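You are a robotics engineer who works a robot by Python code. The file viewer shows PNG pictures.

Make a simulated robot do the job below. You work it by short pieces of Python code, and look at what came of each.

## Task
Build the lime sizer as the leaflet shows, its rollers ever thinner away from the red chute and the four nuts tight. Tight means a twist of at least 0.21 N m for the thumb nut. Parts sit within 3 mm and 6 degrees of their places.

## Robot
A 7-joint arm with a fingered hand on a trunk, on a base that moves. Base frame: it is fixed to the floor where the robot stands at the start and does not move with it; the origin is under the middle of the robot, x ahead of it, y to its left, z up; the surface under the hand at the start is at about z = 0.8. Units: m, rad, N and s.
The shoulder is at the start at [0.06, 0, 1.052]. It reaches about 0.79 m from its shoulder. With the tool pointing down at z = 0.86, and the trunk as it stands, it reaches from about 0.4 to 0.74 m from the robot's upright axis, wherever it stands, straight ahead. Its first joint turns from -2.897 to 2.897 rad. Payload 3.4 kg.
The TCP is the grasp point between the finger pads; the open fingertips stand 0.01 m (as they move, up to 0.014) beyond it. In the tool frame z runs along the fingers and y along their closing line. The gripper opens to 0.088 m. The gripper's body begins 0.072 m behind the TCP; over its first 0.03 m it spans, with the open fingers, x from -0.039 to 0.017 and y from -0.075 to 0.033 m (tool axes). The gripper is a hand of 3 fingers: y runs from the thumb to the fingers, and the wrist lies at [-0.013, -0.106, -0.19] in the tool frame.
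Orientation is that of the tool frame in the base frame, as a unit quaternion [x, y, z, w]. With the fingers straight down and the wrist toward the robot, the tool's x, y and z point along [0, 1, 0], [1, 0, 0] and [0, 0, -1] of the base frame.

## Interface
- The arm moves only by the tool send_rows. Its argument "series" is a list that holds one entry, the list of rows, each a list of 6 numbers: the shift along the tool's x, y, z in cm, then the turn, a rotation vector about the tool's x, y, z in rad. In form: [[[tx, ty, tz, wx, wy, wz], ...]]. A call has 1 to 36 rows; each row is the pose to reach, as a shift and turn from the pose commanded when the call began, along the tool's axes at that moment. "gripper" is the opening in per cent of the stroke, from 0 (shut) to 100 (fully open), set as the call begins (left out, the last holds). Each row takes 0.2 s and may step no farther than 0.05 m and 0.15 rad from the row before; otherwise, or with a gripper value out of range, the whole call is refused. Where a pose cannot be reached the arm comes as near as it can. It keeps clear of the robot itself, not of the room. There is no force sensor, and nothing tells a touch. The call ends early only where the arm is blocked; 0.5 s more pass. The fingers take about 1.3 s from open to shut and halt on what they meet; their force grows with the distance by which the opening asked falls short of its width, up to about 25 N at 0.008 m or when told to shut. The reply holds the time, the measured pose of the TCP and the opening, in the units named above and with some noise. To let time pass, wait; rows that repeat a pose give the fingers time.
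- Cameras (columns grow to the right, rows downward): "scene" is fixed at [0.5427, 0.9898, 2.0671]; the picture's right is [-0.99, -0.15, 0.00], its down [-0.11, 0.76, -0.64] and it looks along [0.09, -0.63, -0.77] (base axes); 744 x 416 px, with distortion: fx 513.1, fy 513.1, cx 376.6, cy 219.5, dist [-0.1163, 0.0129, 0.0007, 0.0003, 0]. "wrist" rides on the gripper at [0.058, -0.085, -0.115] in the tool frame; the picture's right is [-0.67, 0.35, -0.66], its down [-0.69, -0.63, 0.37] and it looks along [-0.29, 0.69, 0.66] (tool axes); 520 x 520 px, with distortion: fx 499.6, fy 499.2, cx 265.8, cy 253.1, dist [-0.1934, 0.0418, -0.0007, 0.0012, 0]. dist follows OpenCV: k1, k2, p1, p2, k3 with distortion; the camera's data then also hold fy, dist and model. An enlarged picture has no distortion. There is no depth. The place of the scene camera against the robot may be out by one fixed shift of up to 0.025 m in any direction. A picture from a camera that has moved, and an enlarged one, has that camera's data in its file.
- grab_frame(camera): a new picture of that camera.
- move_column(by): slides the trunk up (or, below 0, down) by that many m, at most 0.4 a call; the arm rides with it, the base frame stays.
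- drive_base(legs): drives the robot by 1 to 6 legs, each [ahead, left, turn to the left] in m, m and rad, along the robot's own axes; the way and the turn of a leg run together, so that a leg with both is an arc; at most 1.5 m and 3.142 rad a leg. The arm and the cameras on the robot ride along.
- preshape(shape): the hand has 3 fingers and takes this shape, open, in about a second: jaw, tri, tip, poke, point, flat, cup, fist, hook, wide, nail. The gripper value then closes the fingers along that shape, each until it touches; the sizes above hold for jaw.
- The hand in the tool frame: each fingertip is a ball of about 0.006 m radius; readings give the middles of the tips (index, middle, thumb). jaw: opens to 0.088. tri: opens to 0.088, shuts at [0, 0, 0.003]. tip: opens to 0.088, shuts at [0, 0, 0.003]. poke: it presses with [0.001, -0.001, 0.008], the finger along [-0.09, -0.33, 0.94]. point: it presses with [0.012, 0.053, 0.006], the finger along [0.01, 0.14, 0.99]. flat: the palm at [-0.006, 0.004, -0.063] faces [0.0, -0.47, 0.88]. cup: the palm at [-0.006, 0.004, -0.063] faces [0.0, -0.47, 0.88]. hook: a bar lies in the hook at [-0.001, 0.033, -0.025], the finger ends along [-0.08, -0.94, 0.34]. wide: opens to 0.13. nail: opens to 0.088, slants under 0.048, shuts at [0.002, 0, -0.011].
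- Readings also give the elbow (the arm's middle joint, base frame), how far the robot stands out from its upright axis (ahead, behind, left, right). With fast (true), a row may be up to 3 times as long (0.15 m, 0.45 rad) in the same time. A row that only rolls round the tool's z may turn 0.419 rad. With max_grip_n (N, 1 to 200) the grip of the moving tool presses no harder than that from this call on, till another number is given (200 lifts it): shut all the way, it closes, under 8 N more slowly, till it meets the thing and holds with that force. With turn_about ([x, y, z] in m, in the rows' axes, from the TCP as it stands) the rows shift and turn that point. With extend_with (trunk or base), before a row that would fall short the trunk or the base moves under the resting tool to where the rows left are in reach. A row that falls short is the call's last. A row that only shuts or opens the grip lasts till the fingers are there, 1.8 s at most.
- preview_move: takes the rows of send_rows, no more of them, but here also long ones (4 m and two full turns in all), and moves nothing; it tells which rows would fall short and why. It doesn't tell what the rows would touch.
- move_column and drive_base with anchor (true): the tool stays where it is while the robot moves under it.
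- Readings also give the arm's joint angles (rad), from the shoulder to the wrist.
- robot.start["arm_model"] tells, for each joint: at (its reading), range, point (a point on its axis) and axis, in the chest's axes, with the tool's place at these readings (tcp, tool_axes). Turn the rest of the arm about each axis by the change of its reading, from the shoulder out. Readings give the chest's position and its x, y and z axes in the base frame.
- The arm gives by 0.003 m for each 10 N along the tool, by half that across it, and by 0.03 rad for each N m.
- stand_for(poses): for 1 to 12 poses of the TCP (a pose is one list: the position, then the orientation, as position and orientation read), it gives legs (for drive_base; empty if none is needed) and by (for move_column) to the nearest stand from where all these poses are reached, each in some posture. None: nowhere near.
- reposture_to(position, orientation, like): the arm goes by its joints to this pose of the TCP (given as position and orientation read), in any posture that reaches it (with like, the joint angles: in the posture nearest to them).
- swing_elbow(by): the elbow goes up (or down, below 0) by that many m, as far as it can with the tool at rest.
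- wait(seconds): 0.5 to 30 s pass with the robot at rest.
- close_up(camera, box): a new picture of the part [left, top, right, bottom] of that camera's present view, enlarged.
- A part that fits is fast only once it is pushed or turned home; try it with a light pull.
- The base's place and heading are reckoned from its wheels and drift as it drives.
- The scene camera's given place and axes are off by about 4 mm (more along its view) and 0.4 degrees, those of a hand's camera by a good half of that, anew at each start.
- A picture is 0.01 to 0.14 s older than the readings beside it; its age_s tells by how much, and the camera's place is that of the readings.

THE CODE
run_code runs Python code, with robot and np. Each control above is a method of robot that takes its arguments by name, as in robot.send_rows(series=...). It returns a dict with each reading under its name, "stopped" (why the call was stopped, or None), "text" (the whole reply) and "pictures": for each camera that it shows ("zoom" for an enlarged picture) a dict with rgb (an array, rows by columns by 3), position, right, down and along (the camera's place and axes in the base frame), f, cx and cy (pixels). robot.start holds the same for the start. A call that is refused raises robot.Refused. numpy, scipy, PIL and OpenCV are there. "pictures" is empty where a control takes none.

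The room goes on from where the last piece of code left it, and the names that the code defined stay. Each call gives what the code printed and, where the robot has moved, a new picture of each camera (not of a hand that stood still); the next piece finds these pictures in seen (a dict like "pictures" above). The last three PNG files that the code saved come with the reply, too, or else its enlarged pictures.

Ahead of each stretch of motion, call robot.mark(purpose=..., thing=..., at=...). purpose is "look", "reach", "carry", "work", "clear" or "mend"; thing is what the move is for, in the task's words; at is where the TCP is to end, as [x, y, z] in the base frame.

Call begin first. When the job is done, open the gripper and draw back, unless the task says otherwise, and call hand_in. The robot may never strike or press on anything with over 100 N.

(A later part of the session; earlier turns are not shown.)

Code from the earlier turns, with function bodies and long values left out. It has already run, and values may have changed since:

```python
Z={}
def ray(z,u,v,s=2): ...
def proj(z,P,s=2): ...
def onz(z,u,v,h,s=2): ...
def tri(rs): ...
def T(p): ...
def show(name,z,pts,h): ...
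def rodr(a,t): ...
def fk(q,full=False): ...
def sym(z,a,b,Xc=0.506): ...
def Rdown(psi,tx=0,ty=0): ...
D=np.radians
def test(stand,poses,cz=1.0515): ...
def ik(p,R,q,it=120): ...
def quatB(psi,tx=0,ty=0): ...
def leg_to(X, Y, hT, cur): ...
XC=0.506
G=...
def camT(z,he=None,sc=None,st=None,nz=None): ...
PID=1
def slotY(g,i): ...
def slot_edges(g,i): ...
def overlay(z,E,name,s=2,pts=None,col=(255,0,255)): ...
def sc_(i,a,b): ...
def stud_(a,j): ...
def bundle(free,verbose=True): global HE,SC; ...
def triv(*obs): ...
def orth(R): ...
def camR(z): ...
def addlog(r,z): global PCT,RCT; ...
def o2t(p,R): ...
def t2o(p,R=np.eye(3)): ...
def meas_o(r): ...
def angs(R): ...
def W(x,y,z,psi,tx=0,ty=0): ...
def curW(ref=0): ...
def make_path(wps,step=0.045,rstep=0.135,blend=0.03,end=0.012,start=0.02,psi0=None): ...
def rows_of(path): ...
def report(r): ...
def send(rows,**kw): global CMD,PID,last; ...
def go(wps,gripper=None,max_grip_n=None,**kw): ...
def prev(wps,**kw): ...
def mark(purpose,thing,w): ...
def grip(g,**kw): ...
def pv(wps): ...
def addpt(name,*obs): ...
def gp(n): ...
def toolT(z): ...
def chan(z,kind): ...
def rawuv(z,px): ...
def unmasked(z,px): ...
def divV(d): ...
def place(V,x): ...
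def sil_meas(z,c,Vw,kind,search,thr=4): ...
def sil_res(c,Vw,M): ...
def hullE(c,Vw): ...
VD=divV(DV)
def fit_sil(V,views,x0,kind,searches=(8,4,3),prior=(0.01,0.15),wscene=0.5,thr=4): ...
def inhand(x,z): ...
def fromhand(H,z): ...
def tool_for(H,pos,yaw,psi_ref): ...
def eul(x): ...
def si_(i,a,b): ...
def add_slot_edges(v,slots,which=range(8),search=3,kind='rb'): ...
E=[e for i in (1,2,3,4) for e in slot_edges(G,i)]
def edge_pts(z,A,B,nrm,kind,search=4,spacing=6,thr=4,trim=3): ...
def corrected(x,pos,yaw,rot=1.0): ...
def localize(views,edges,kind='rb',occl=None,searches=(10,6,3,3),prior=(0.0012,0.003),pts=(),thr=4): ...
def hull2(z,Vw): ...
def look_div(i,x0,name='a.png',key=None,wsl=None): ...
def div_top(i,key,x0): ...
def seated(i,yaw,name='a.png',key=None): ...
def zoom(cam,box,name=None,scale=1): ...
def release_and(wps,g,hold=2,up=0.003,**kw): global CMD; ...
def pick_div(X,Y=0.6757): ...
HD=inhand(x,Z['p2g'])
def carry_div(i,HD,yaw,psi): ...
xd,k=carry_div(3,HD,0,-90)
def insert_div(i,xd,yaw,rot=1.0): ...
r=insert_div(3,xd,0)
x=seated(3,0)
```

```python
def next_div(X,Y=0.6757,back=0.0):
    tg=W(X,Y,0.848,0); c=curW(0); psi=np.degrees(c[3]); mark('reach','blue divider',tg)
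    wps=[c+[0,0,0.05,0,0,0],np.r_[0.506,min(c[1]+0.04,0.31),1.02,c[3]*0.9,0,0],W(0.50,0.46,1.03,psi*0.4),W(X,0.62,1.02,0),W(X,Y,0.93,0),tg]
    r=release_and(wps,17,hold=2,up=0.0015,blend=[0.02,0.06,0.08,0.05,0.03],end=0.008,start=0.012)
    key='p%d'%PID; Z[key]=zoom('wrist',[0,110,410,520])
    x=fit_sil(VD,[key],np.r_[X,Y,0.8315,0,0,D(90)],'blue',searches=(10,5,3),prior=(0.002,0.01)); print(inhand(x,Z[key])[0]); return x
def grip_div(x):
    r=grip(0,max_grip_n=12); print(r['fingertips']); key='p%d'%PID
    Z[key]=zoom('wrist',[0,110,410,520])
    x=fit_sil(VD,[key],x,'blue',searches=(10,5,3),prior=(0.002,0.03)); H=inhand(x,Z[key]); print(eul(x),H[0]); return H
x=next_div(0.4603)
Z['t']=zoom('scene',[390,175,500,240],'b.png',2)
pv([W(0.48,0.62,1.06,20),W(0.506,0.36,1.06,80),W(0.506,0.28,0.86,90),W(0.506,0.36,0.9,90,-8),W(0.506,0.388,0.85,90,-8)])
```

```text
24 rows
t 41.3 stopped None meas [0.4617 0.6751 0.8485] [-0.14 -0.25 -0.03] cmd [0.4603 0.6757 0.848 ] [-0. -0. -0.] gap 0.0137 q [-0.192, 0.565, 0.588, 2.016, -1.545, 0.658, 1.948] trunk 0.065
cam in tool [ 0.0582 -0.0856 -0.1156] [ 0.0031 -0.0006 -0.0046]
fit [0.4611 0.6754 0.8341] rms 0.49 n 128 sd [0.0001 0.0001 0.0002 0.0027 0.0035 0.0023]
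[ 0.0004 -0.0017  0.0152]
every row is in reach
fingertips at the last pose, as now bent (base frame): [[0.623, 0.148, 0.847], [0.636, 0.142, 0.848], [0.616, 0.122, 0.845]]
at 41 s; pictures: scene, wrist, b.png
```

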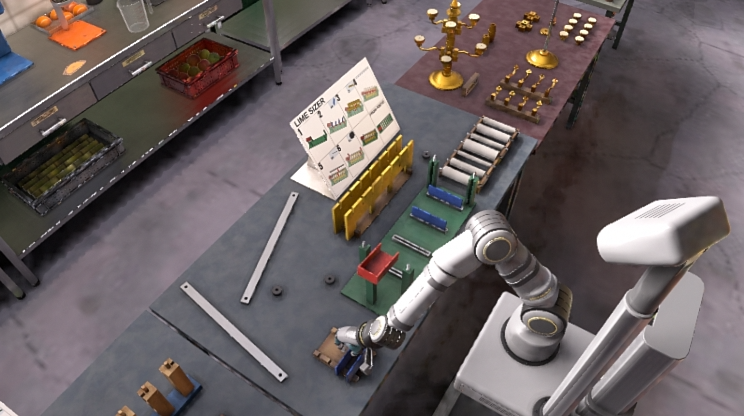

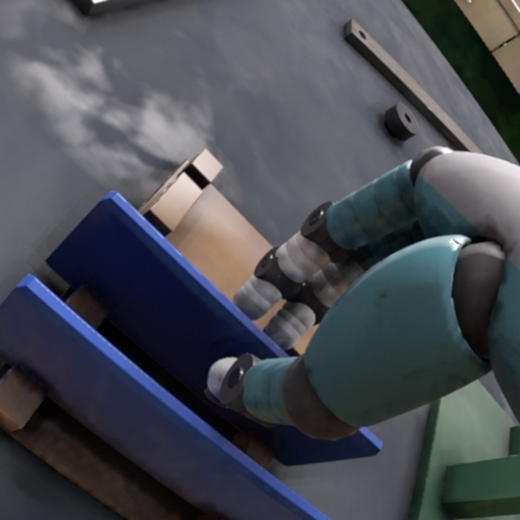

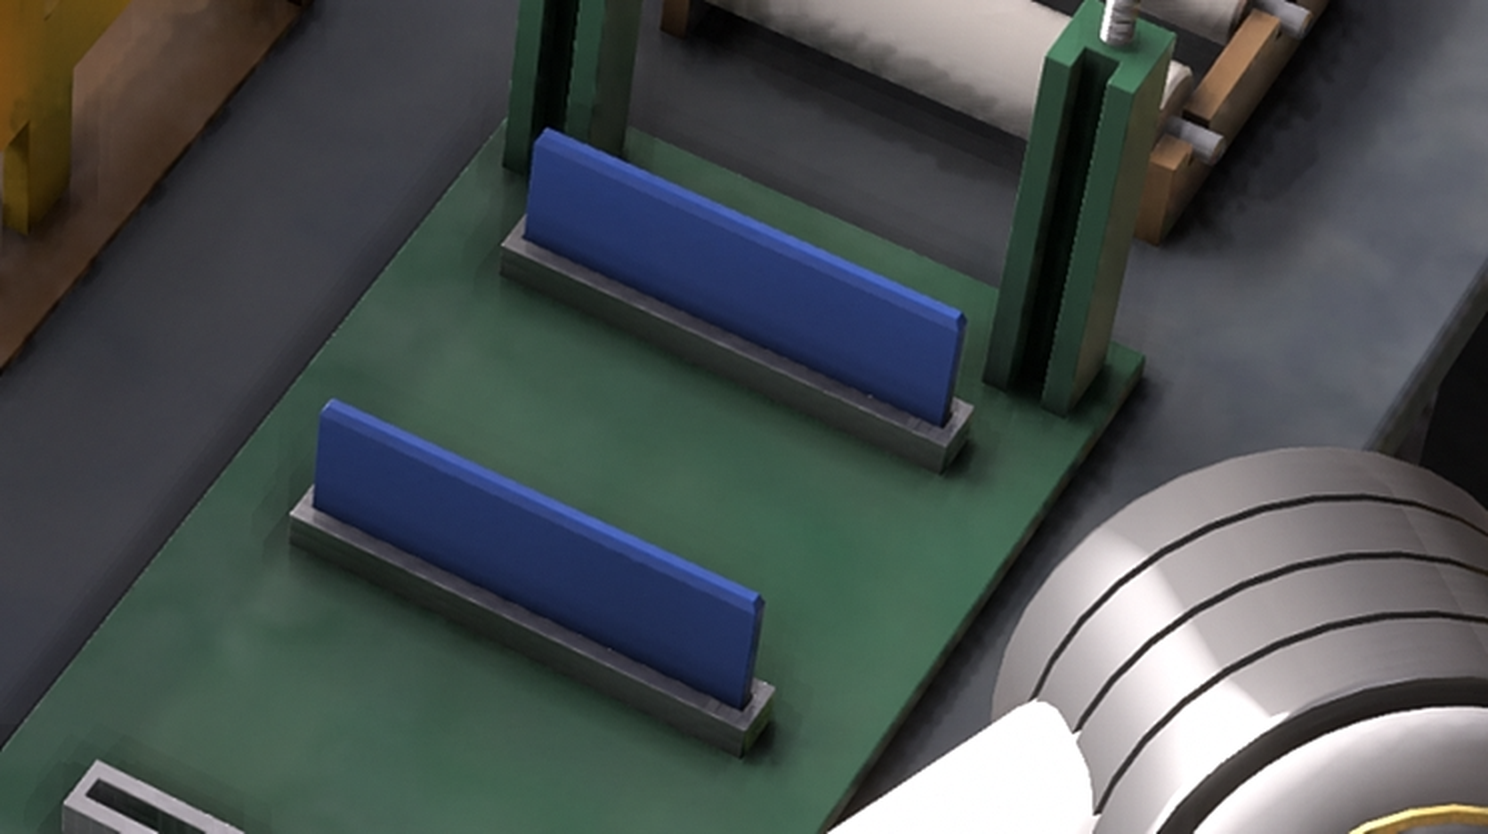

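```python
HD=grip_div(x)
xd,k=carry_div(2,HD,180,90)
Z['hs']=zoom('scene',[360,190,484,280],'b.png',2)
```

```text
t 42.5 stopped None meas [0.462  0.6748 0.8481] [-0.23 -0.41  0.01] cmd [0.4603 0.6757 0.848 ] [-0. -0. -0.] gap 0.0001 q [-0.192, 0.567, 0.586, 2.016, -1.548, 0.658, 1.951] trunk 0.065
[[0.0046, 0.0054, 0.0042], [-0.0093, 0.0065, 0.0033], [0.0003, -0.0074, 0.003]]
cam in tool [ 0.0582 -0.0853 -0.1157] [ 0.002  -0.0018 -0.0064]
fit [0.4612 0.6753 0.8341] rms 0.46 n 129 sd [0.0001 0.0001 0.0002 0.0028 0.0036 0.0024]
[90.7   0.23  1.09] [ 0.0007 -0.0019  0.0147]
20 rows
t 47.0 stopped None meas [0.5069 0.2801 0.8713] [89.05 -1.34  0.31] cmd [0.5067 0.2821 0.8716] [89.42 -1.4   0.1 ] gap 0.0001 q [0.84, 0.951, 0.52, 1.234, 0.183, 1.34, -2.073] trunk 0.065
[[0.0076, 0.0034, 0.0039], [-0.0093, 0.0065, 0.0033], [0.0017, -0.0081, 0.0031]]
cam in tool [ 0.0595 -0.0857 -0.114 ] [ 0.001 -0.001 -0.003]
fit [0.5044 0.2775 0.8557] rms 0.52 n 144 sd [0.0001 0.0001 0.0002 0.0055 0.004  0.0023]
loc [ 0.0017  0.0012  0.0015 -0.0004  0.0001 -0.0021] rms 0.52 n 119
euler [-174.94   -1.21    2.88] bottom ends minus slot (mm) [-0.5692  2.1378  6.1849 -0.0749 -8.4451  8.7096]
at 47 s; pictures: scene, wrist, a.png, b.png
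```

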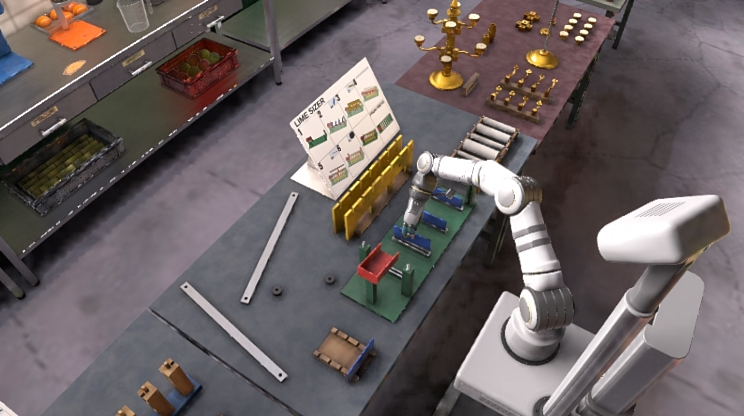

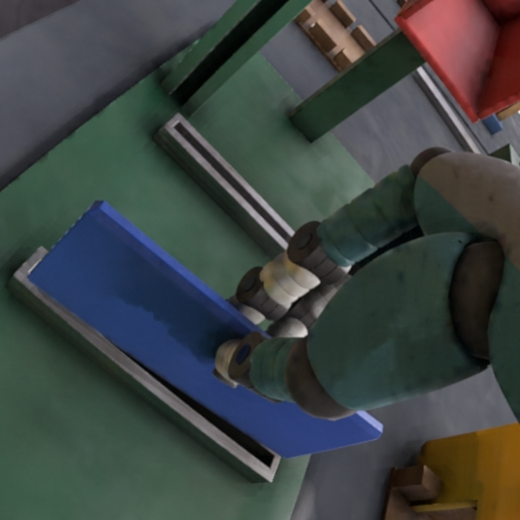

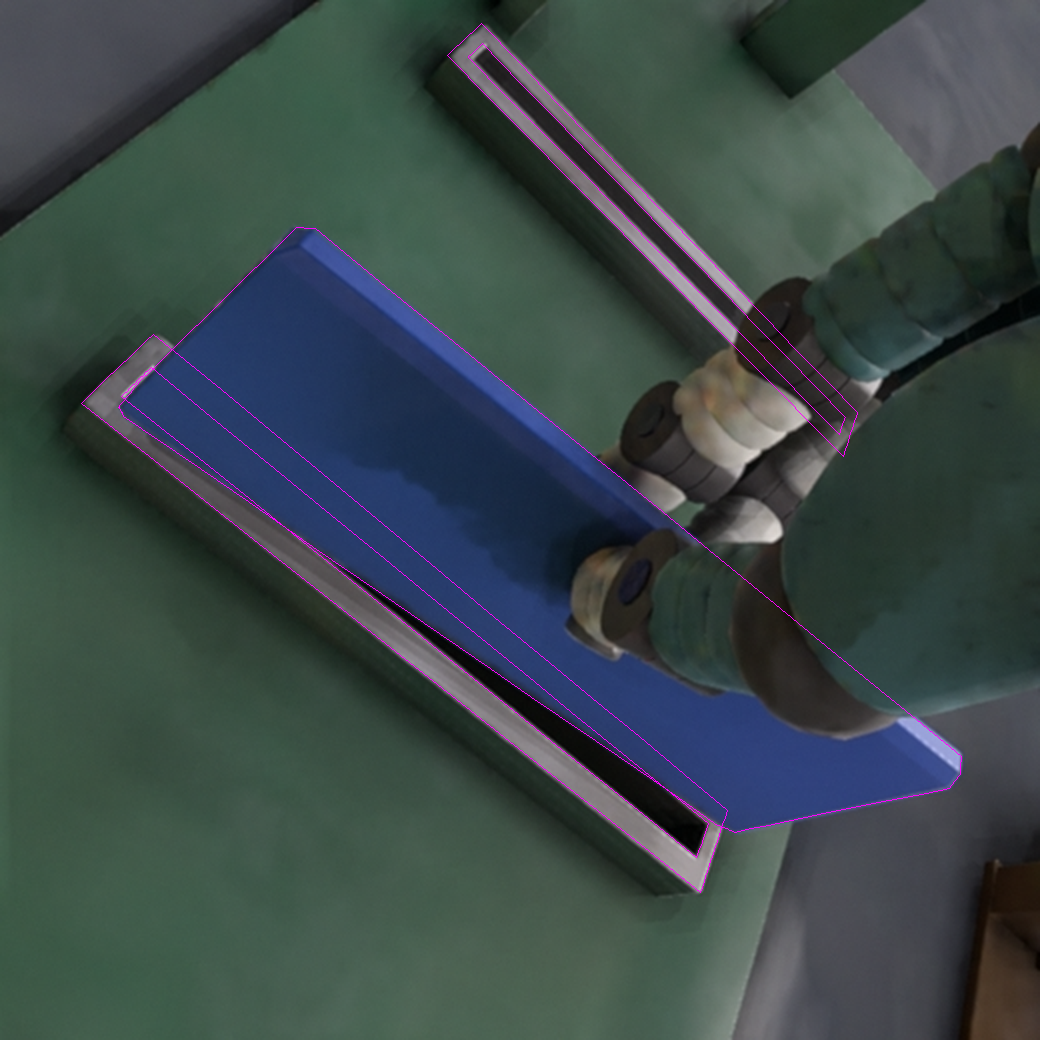

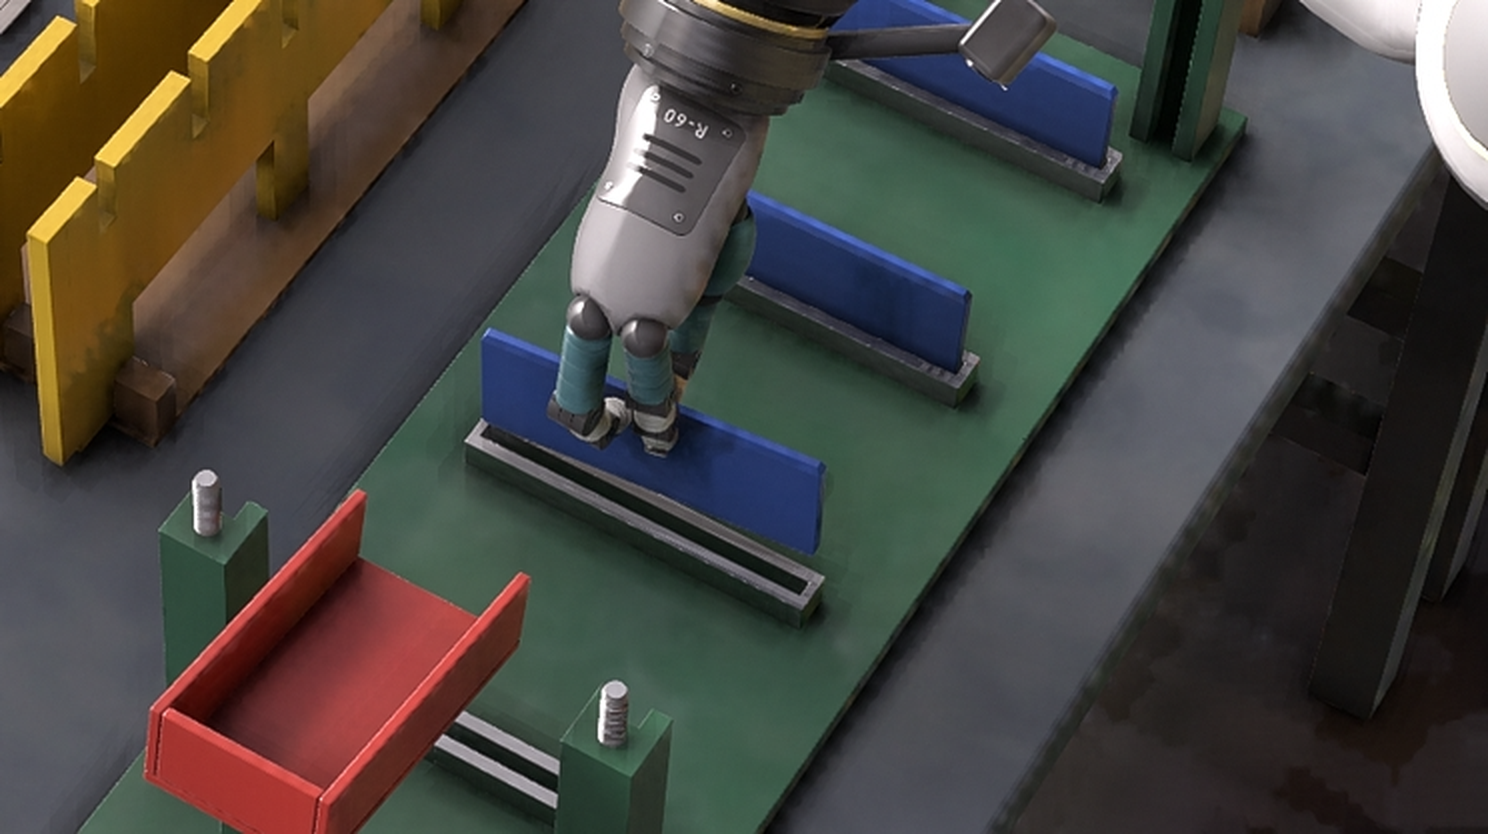

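```python
def tray(key,uv,tool):
    o,d=ray(camT(Z[key]),*uv); p,R=tool; return R.T@(o-p),R.T@d
tA=toolT(Z[k]); tB=toolT(Z['g0']); tC=toolT(Z['g1'])
print('index MCP',tri([tray('hs',(645,337),tA),tray('g0s',(400,208),tB),tray('g1s',(588,96),tC)]))
print('middle MCP',tri([tray('hs',(588,315),tA),tray('g0s',(428,146),tB)]))
print('index PIP',tri([tray('hs',(652,408),tA),tray('g0s',(432,290),tB)]))
print('plate screw',tri([tray('hs',(678,217),tA),tray('g0s',(480,191),tB),tray('g1s',(658,89),tC)]))
a=corrected(xd,[XC,slotY(G,2),G['zs']+0.0251+0.0025],180)
r=go([a],end=0.012,start=0.02); print(r['fingertips'])
xd,k=look_div(2,np.r_[XC,slotY(G,2),G['zs']+0.028,0,0,D(180)])
```

```text
index MCP (array([ 0.0109,  0.0253, -0.0727]), [np.float64(0.00044792680314036207), np.float64(0.0006652121256263048), np.float64(0.0011061016996895268)])
middle MCP (array([-0.0079,  0.0295, -0.0755]), [np.float64(0.0003301551868448968), np.float64(0.0003301551868448609)])
index PIP (array([ 0.0113,  0.0185, -0.0326]), [np.float64(0.0003773638973492335), np.float64(0.0003773638973491583)])
plate screw (array([ 0.0053, -0.0004, -0.1002]), [np.float64(0.0004873025979329421), np.float64(0.0005394849767259346), np.float64(0.001012839673595462)])
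3 rows
t 48.6 stopped None meas [0.5078 0.2832 0.8673] [84.3  -4.41 -0.93] cmd [0.5066 0.2832 0.8669] [84.34 -4.38 -0.82] gap 0.0001 q [0.89, 0.946, 0.538, 1.293, 0.244, 1.276, -2.072] trunk 0.065
[[0.009, 0.0014, 0.0031], [-0.0093, 0.0065, 0.0033], [0.0007, -0.0086, 0.0034]]
cam in tool [ 0.0593 -0.0851 -0.114 ] [-0.0008 -0.0034 -0.0016]
fit [0.5049 0.2819 0.8508] rms 0.63 n 136 sd [0.0001 0.0003 0.0003 0.0094 0.0051 0.003 ]
loc [ 0.0009  0.0008  0.0008 -0.0008 -0.0047 -0.0001] rms 0.57 n 168
euler [-176.01   -1.28   -2.57] bottom ends minus slot (mm) [-0.8658  7.4236  0.4863 -0.5449 -0.9264  3.17  ]
at 49 s; pictures: scene, wrist, a.png
```

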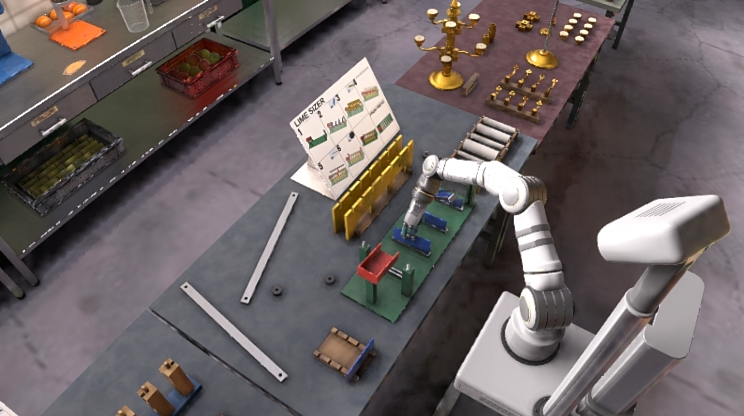

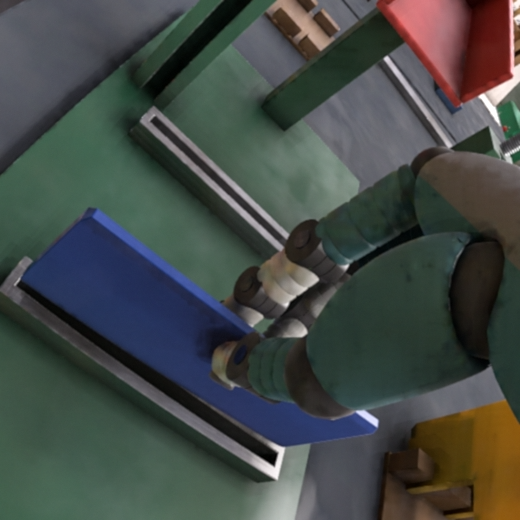

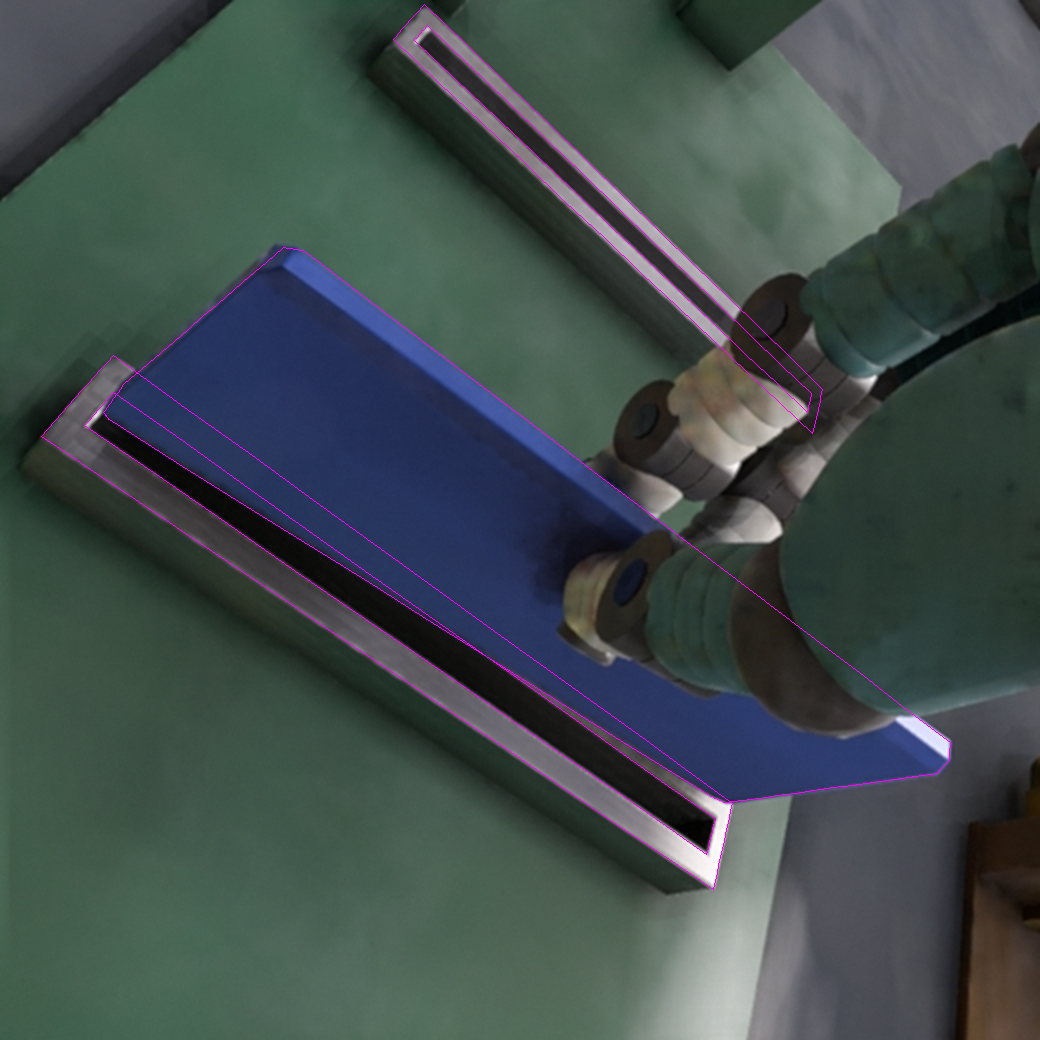

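```python
Z['t2']=zoom('scene',[375,215,455,265])
x2=fit_sil(VD,[k,'t2'],xd,'blue',searches=(8,5,3),wscene=1.0,thr=3); print(eul(x2))
def ends(x,i):
    b=place(np.array([[-0.06,0,-0.0251],[0.06,0,-0.0251]]),x); sg=np.sign(b[1,0]-b[0,0])
    return (b-[[XC-0.06*sg,slotY(G,i),G['zs']],[XC+0.06*sg,slotY(G,i),G['zs']]]).ravel()*1000
print(ends(x2,2))
overlay(Z[k],E+hullE(camT(Z[k]),place(VD,x2)),'a.png'); overlay(Z['t2'],E+hullE(camT(Z['t2']),place(VD,x2)),'b.png')
```

```text
fit [0.505  0.282  0.8525] rms 0.92 n 244 sd [0.0001 0.     0.0001 0.0027 0.003  0.001 ]
[-175.93   -1.37   -2.79]
[-1.8834  6.8985  1.2635 -1.547  -1.6127  4.1232]
at 49 s; pictures: a.png, b.png
```

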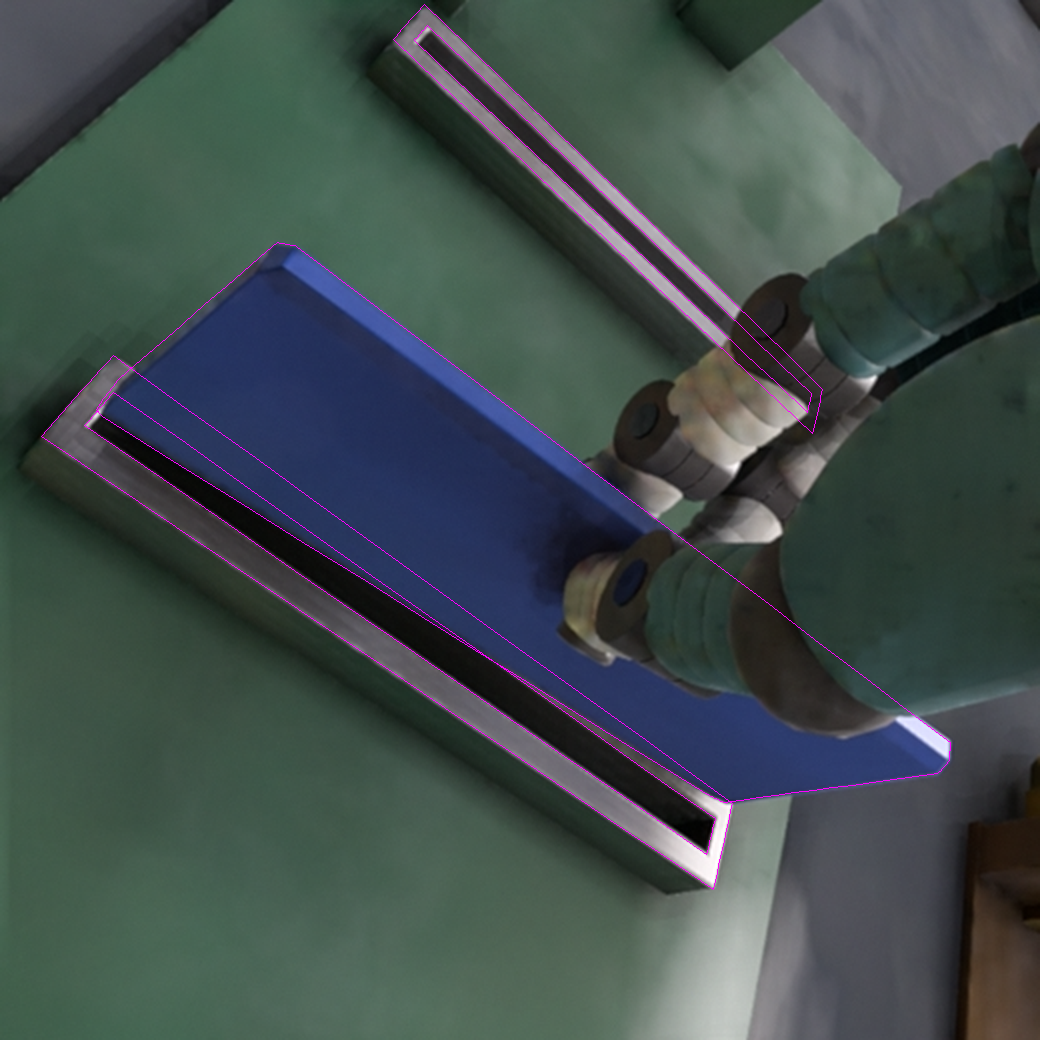

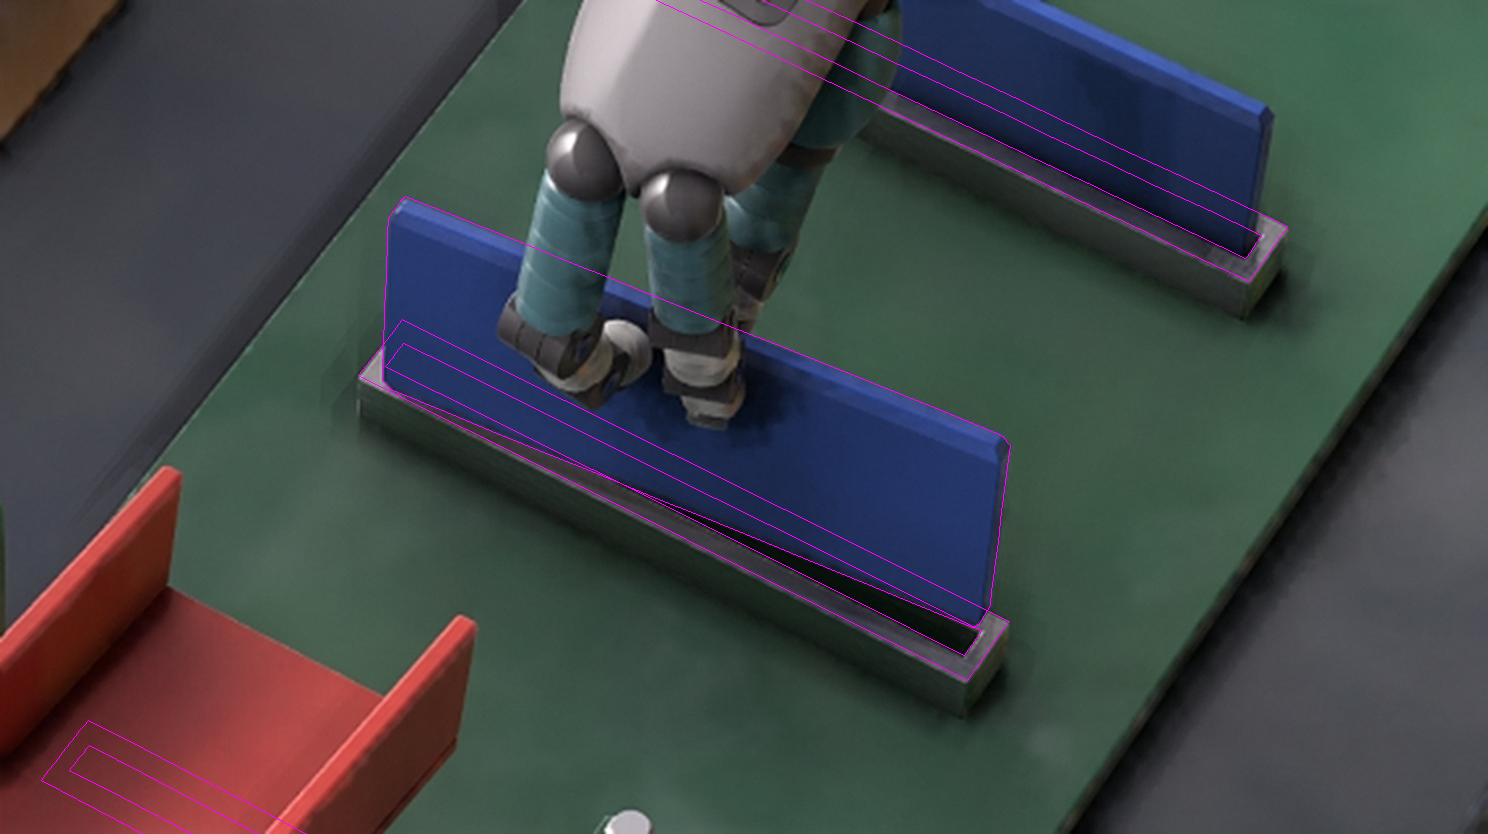

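```python
a=corrected(x2,[XC,slotY(G,2),G['zs']+0.0251+0.0005],180)
r=send(rows_of([a+[0,0,0.0015,0,0,0],a])); print(r['fingertips'])
def look2(i,yaw,box,h=0.026):
    xd,k=look_div(i,np.r_[XC,slotY(G,i),G['zs']+h,0,0,D(yaw)])
    ks='ds%d'%PID; Z[ks]=zoom('scene',box)
    x2=fit_sil(VD,[k,ks],xd,'blue',searches=(8,5,3),wscene=1.0,thr=3); print(eul(x2),ends(x2,i))
    overlay(Z[k],E+hullE(camT(Z[k]),place(VD,x2)),'a.png'); overlay(Z[ks],hullE(camT(Z[ks]),place(VD,x2)),'b.png'); return x2,k
x2,k=look2(2,180,[375,215,455,265])
```

```text
t 49.3 stopped None meas [0.5081 0.2822 0.8644] [80.34 -2.05 -2.72] cmd [0.5074 0.2823 0.8647] [80.4  -1.86 -2.64] gap 0.0001 q [0.915, 0.885, 0.539, 1.4, 0.267, 1.154, -2.059] trunk 0.065
[[0.0059, 0.0042, 0.004], [-0.0088, 0.0055, 0.0023], [0.0021, -0.0077, 0.0029]]
cam in tool [ 0.0592 -0.0858 -0.1143] [-0.0004  0.0004 -0.0004]
fit [0.5054 0.2805 0.8488] rms 0.59 n 143 sd [0.0001 0.0002 0.0002 0.007  0.0048 0.0032]
loc [ 0.0005  0.0024 -0.0002  0.0001 -0.0006  0.0007] rms 0.73 n 146
euler [171.99  -0.12  -1.36] bottom ends minus slot (mm) [-0.6606 -5.4632 -1.4325  0.5102 11.2568 -1.1817]
fit [0.5057 0.2819 0.8498] rms 0.75 n 236 sd [0.0001 0.0001 0.0001 0.0031 0.0034 0.0013]
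[171.68   0.25  -1.53] [-0.7114 -6.6513  0.1792  0.5531 10.7157 -0.3481]
at 49 s; pictures: scene, wrist, a.png, b.png
```

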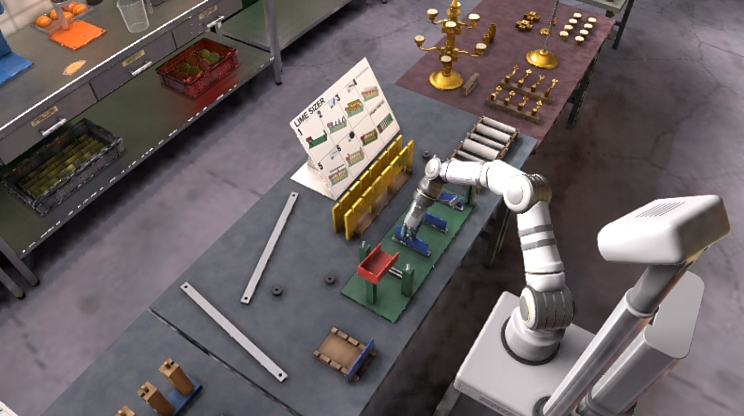

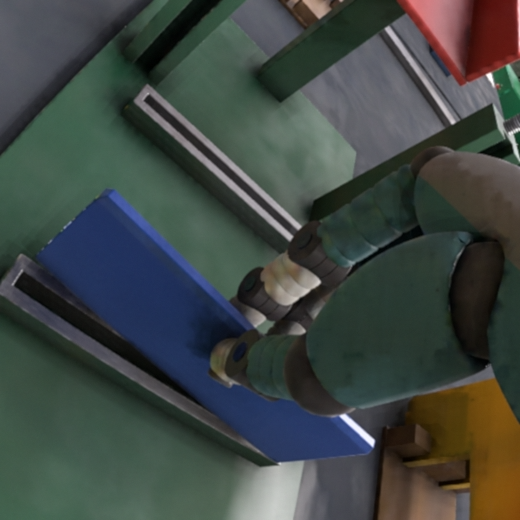

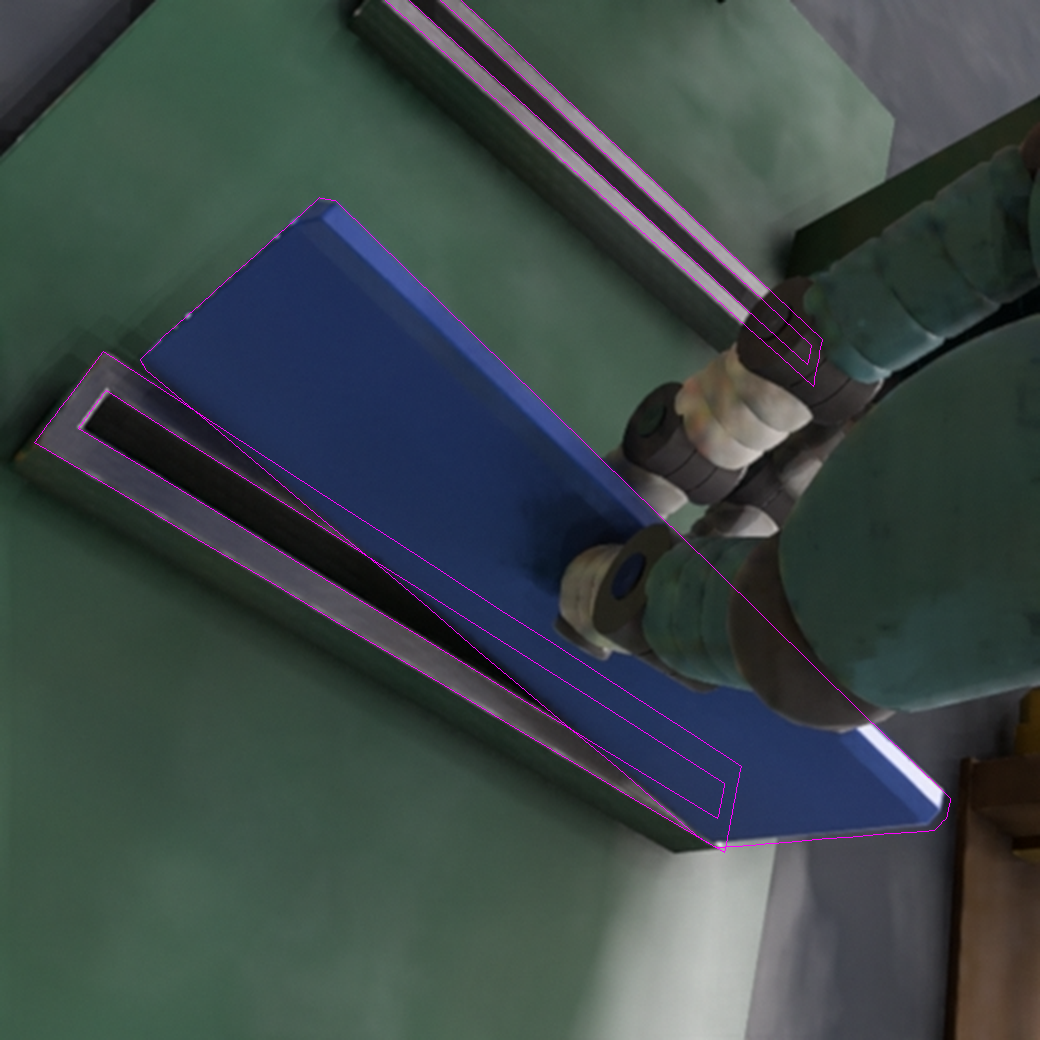

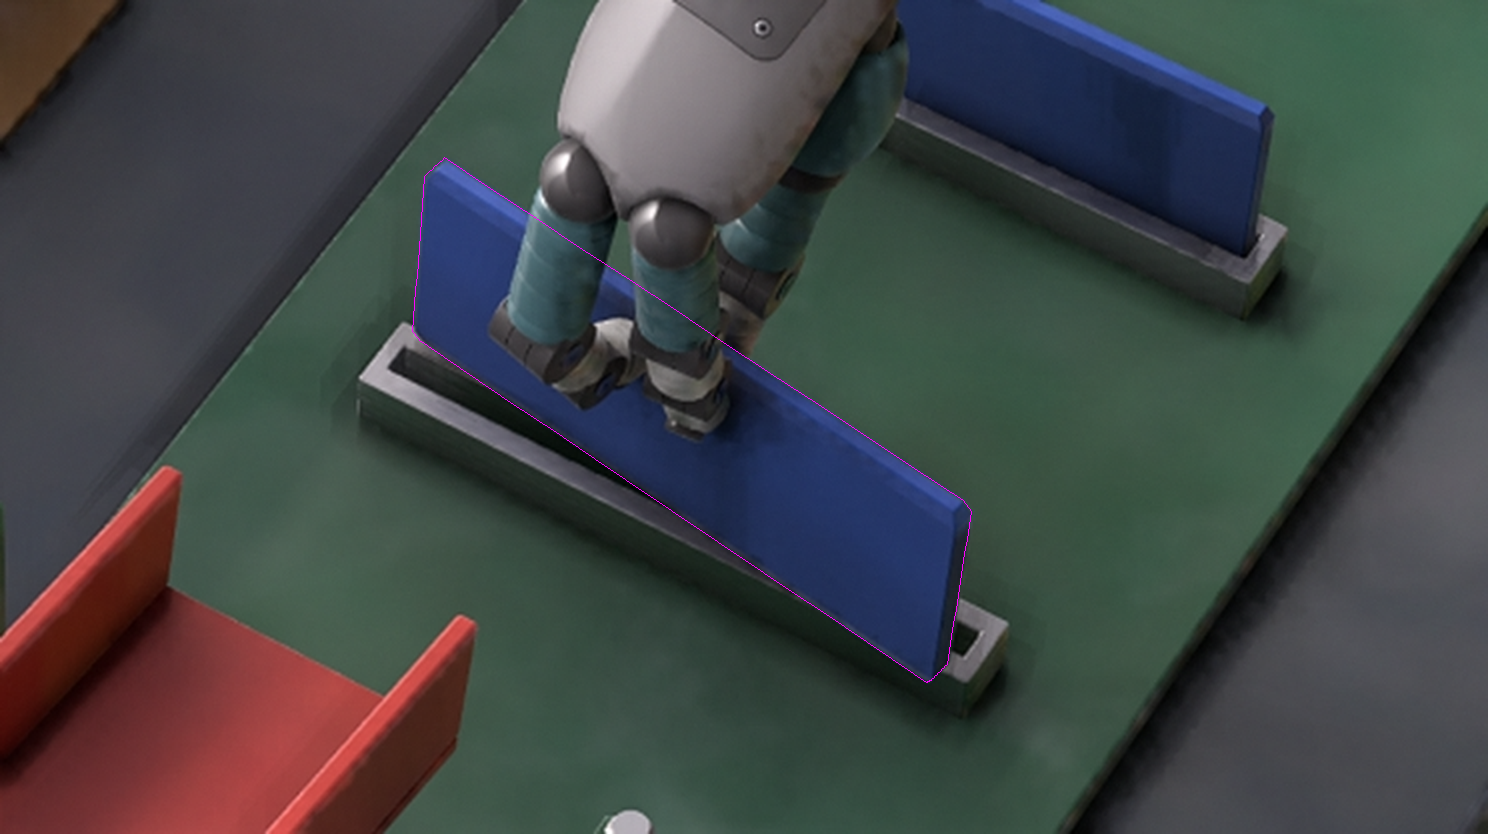

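```python
a=corrected(x2,[XC,slotY(G,2),G['zs']+0.0251],180)
r=send(rows_of([(a+curW(a[3]))/2+[0,0,0.0015,0,0,0],a+[0,0,0.0015,0,0,0],a+[0,0,-0.0005,0,0,0],a+[0,0,-0.003,0,0,0]])); print(r['fingertips'])
k='dv%d'%PID; Z[k]=zoom('wrist',[0,110,410,520],'a.png',2); Z['t']=zoom('scene',[375,215,455,265],'b.png',2)
```

```text
t 50.6 stopped None meas [0.508  0.2815 0.8616] [88.8  -0.48 -2.59] cmd [0.5077 0.2815 0.8618] [88.75 -0.33 -2.42] gap 0.0001 q [0.864, 0.93, 0.532, 1.309, 0.19, 1.25, -2.115] trunk 0.065
[[0.0059, 0.0042, 0.004], [-0.0088, 0.0055, 0.0023], [0.0021, -0.0077, 0.0029]]
cam in tool [ 0.0585 -0.0835 -0.1142] [ 0.0006 -0.0013 -0.0032]
at 51 s; pictures: scene, wrist, a.png, b.png
```

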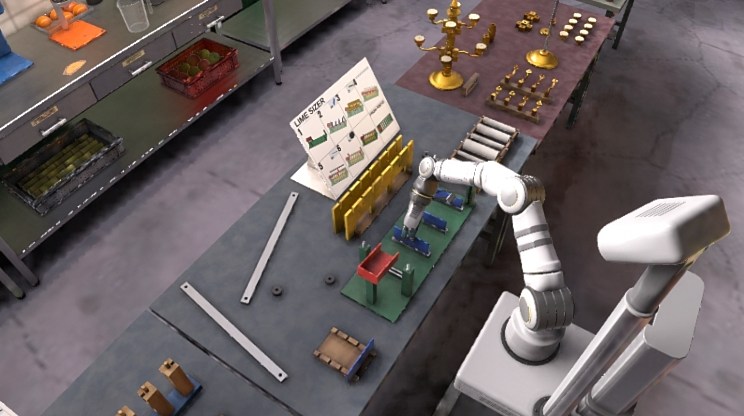

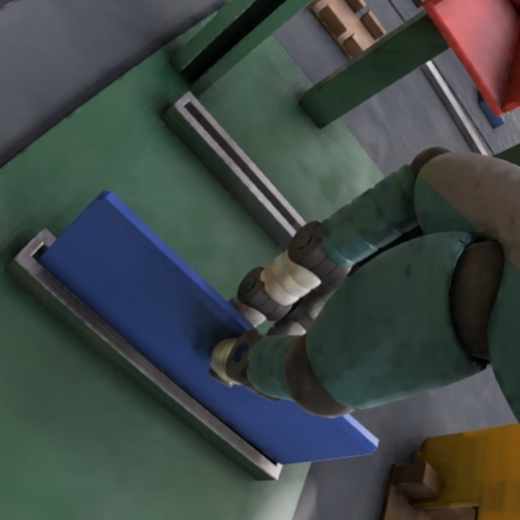

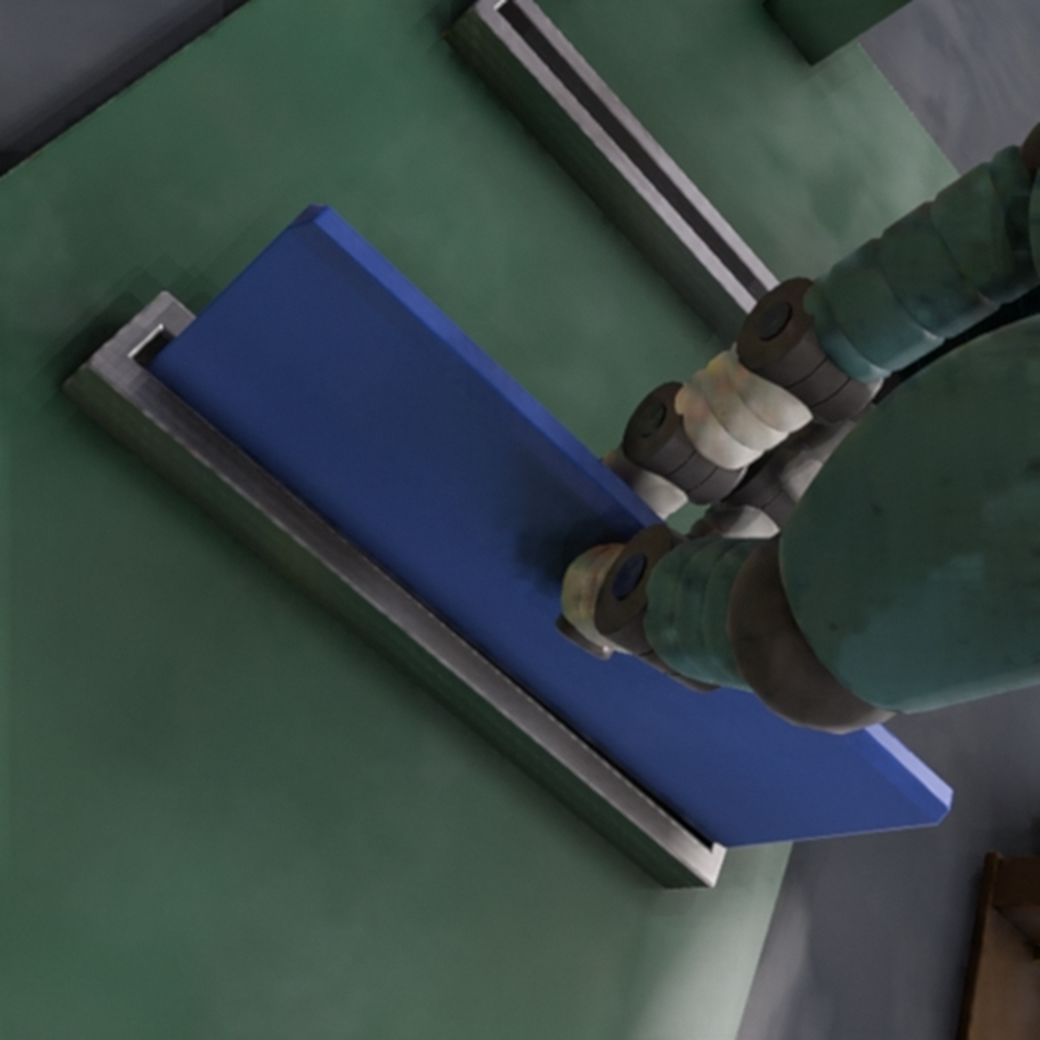

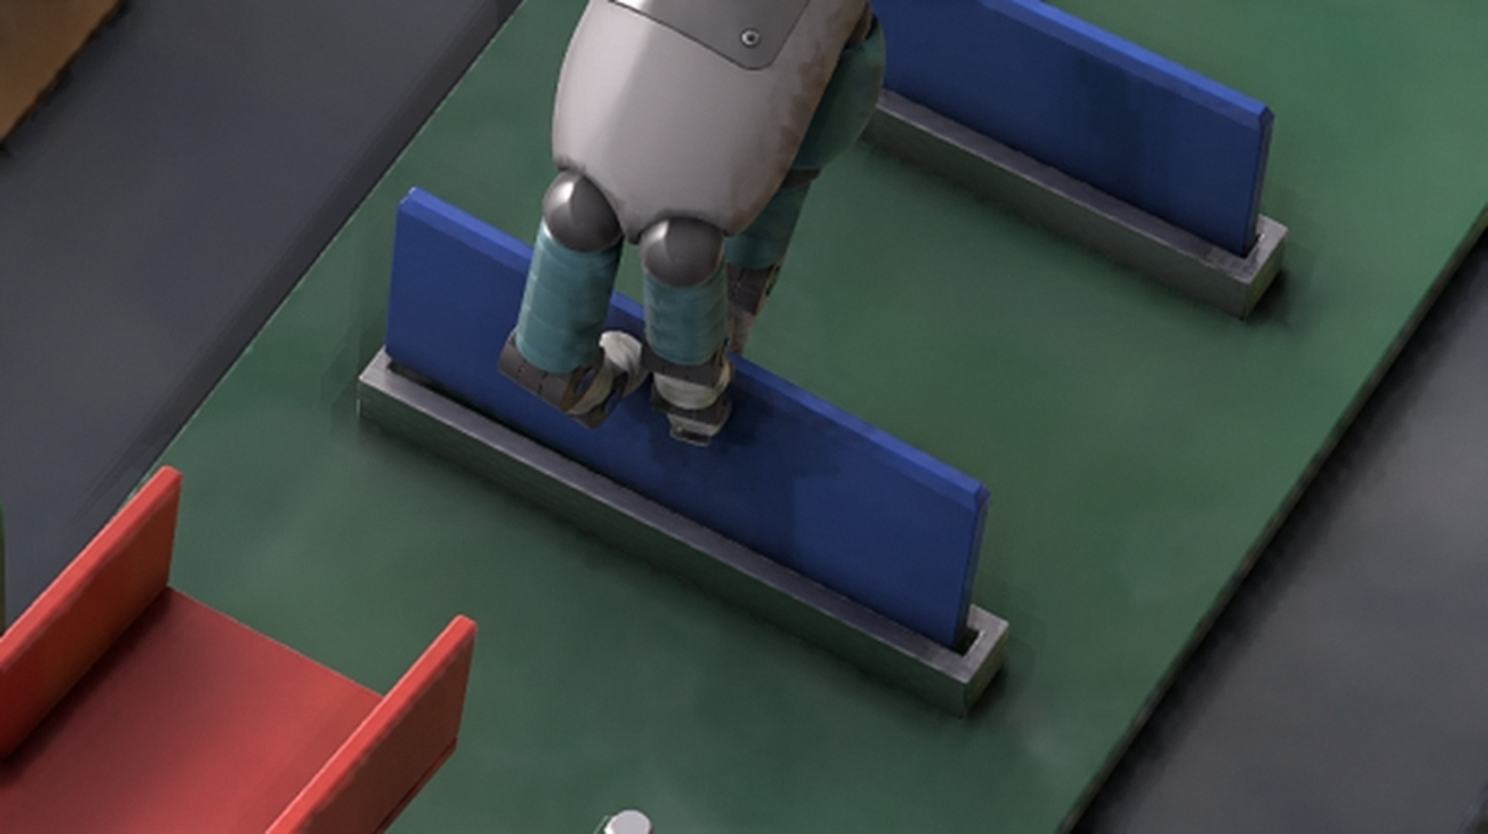

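```python
Vu=place(VD,np.r_[XC,slotY(G,2),0.848,0,0,D(180)]); Vu[:,2]=np.maximum(Vu[:,2],G['zs']+0.002)
localize([k],slot_edges(G,2)+slot_edges(G,1),occl={k:hull2(Z[k],Vu)})
x2=fit_sil(VD,[k,'t'],np.r_[XC+0.002,slotY(G,2),0.848,0,0,D(180)],'blue',searches=(8,5,3),wscene=1.0,thr=3); print(eul(x2),ends(x2,2))
overlay(Z[k],E+hullE(camT(Z[k]),place(VD,x2)),'a.png')
```

```text
loc [ 0.0006  0.      0.0009 -0.0029 -0.0001 -0.0005] rms 0.47 n 257
fit [0.507  0.281  0.8472] rms 0.91 n 261 sd [0.     0.0001 0.0001 0.0035 0.0044 0.0014]
[179.87   1.89   0.59] [ 1.8349  0.0548 -0.7038  1.9005  0.3207 -4.6611]
at 51 s; pictures: a.png
```

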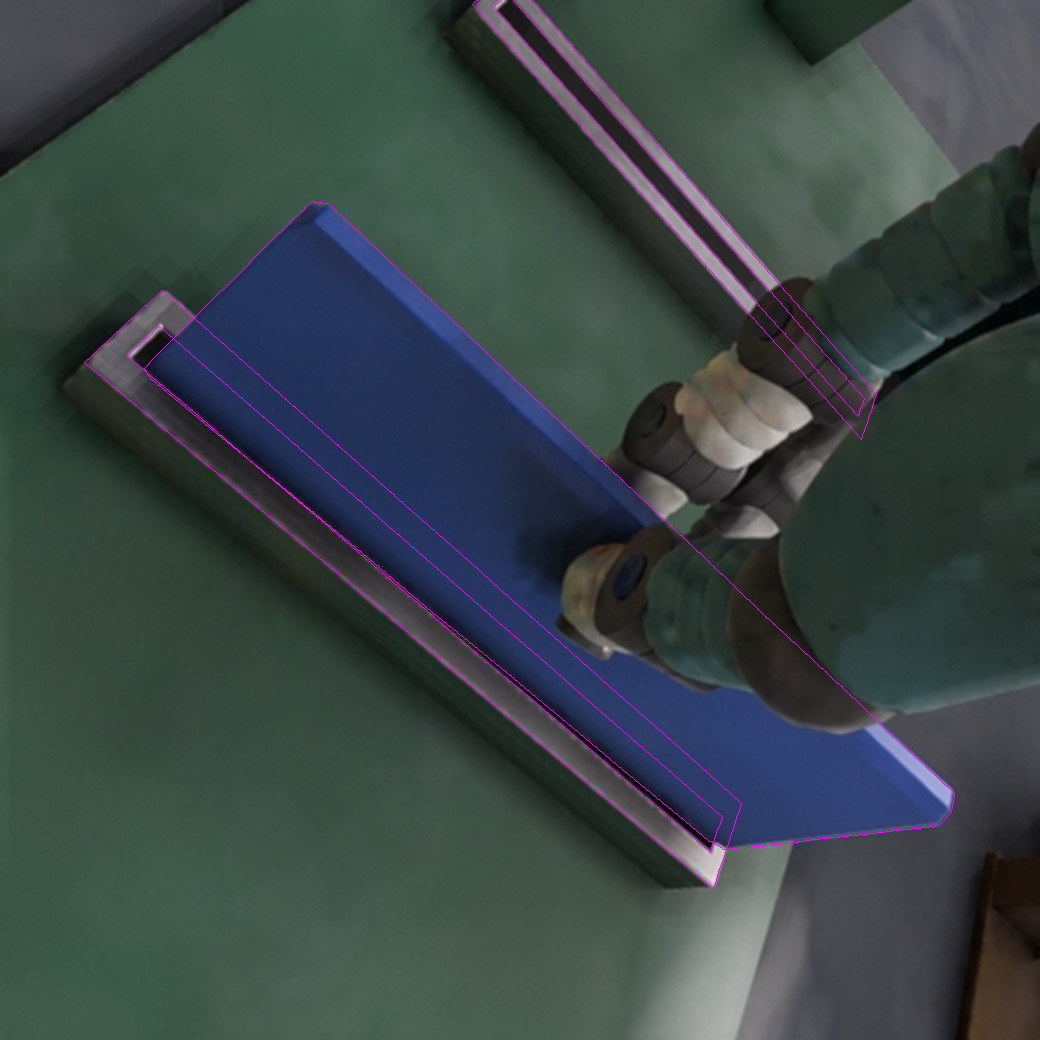

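```python
a=corrected(x2,[XC-0.0003,slotY(G,2),x2[2]],180); d=x2[2]-0.0251-(G['zs']-0.0145)
mark('work','blue divider',a-[0,0,d,0,0,0])
r=send(rows_of([a,a-[0,0,0.002,0,0,0],a-[0,0,0.006,0,0,0],a-[0,0,d-0.002,0,0,0],a-[0,0,d,0,0,0]])); print(r['fingertips'])
x=seated(2,180); Z['t']=zoom('scene',[375,215,455,265],'b.png',2)
```

```text
t 51.8 stopped None meas [0.5076 0.2812 0.8509] [88.91 -0.94 -0.49] cmd [0.5068 0.2809 0.8499] [88.87 -0.88 -0.52] gap 0.0001 q [0.841, 0.974, 0.517, 1.265, 0.178, 1.276, -2.096] trunk 0.065
[[0.0059, 0.0042, 0.004], [-0.0088, 0.0055, 0.0023], [0.0021, -0.0077, 0.0029]]
cam in tool [ 0.0603 -0.0845 -0.1145] [-0.0015  0.0007 -0.0017]
loc [ 0.0013  0.0013  0.0012 -0.001  -0.001  -0.0007] rms 0.67 n 156
divider [0.5055 0.2813 0.8375] [179.94  -0.06  -0.07] depth mm 12.360118536560483 in hand [ 0.002  -0.0032  0.0141] tool [0.5074 0.2842 0.8516]
at 52 s; pictures: scene, wrist, a.png, b.png
```

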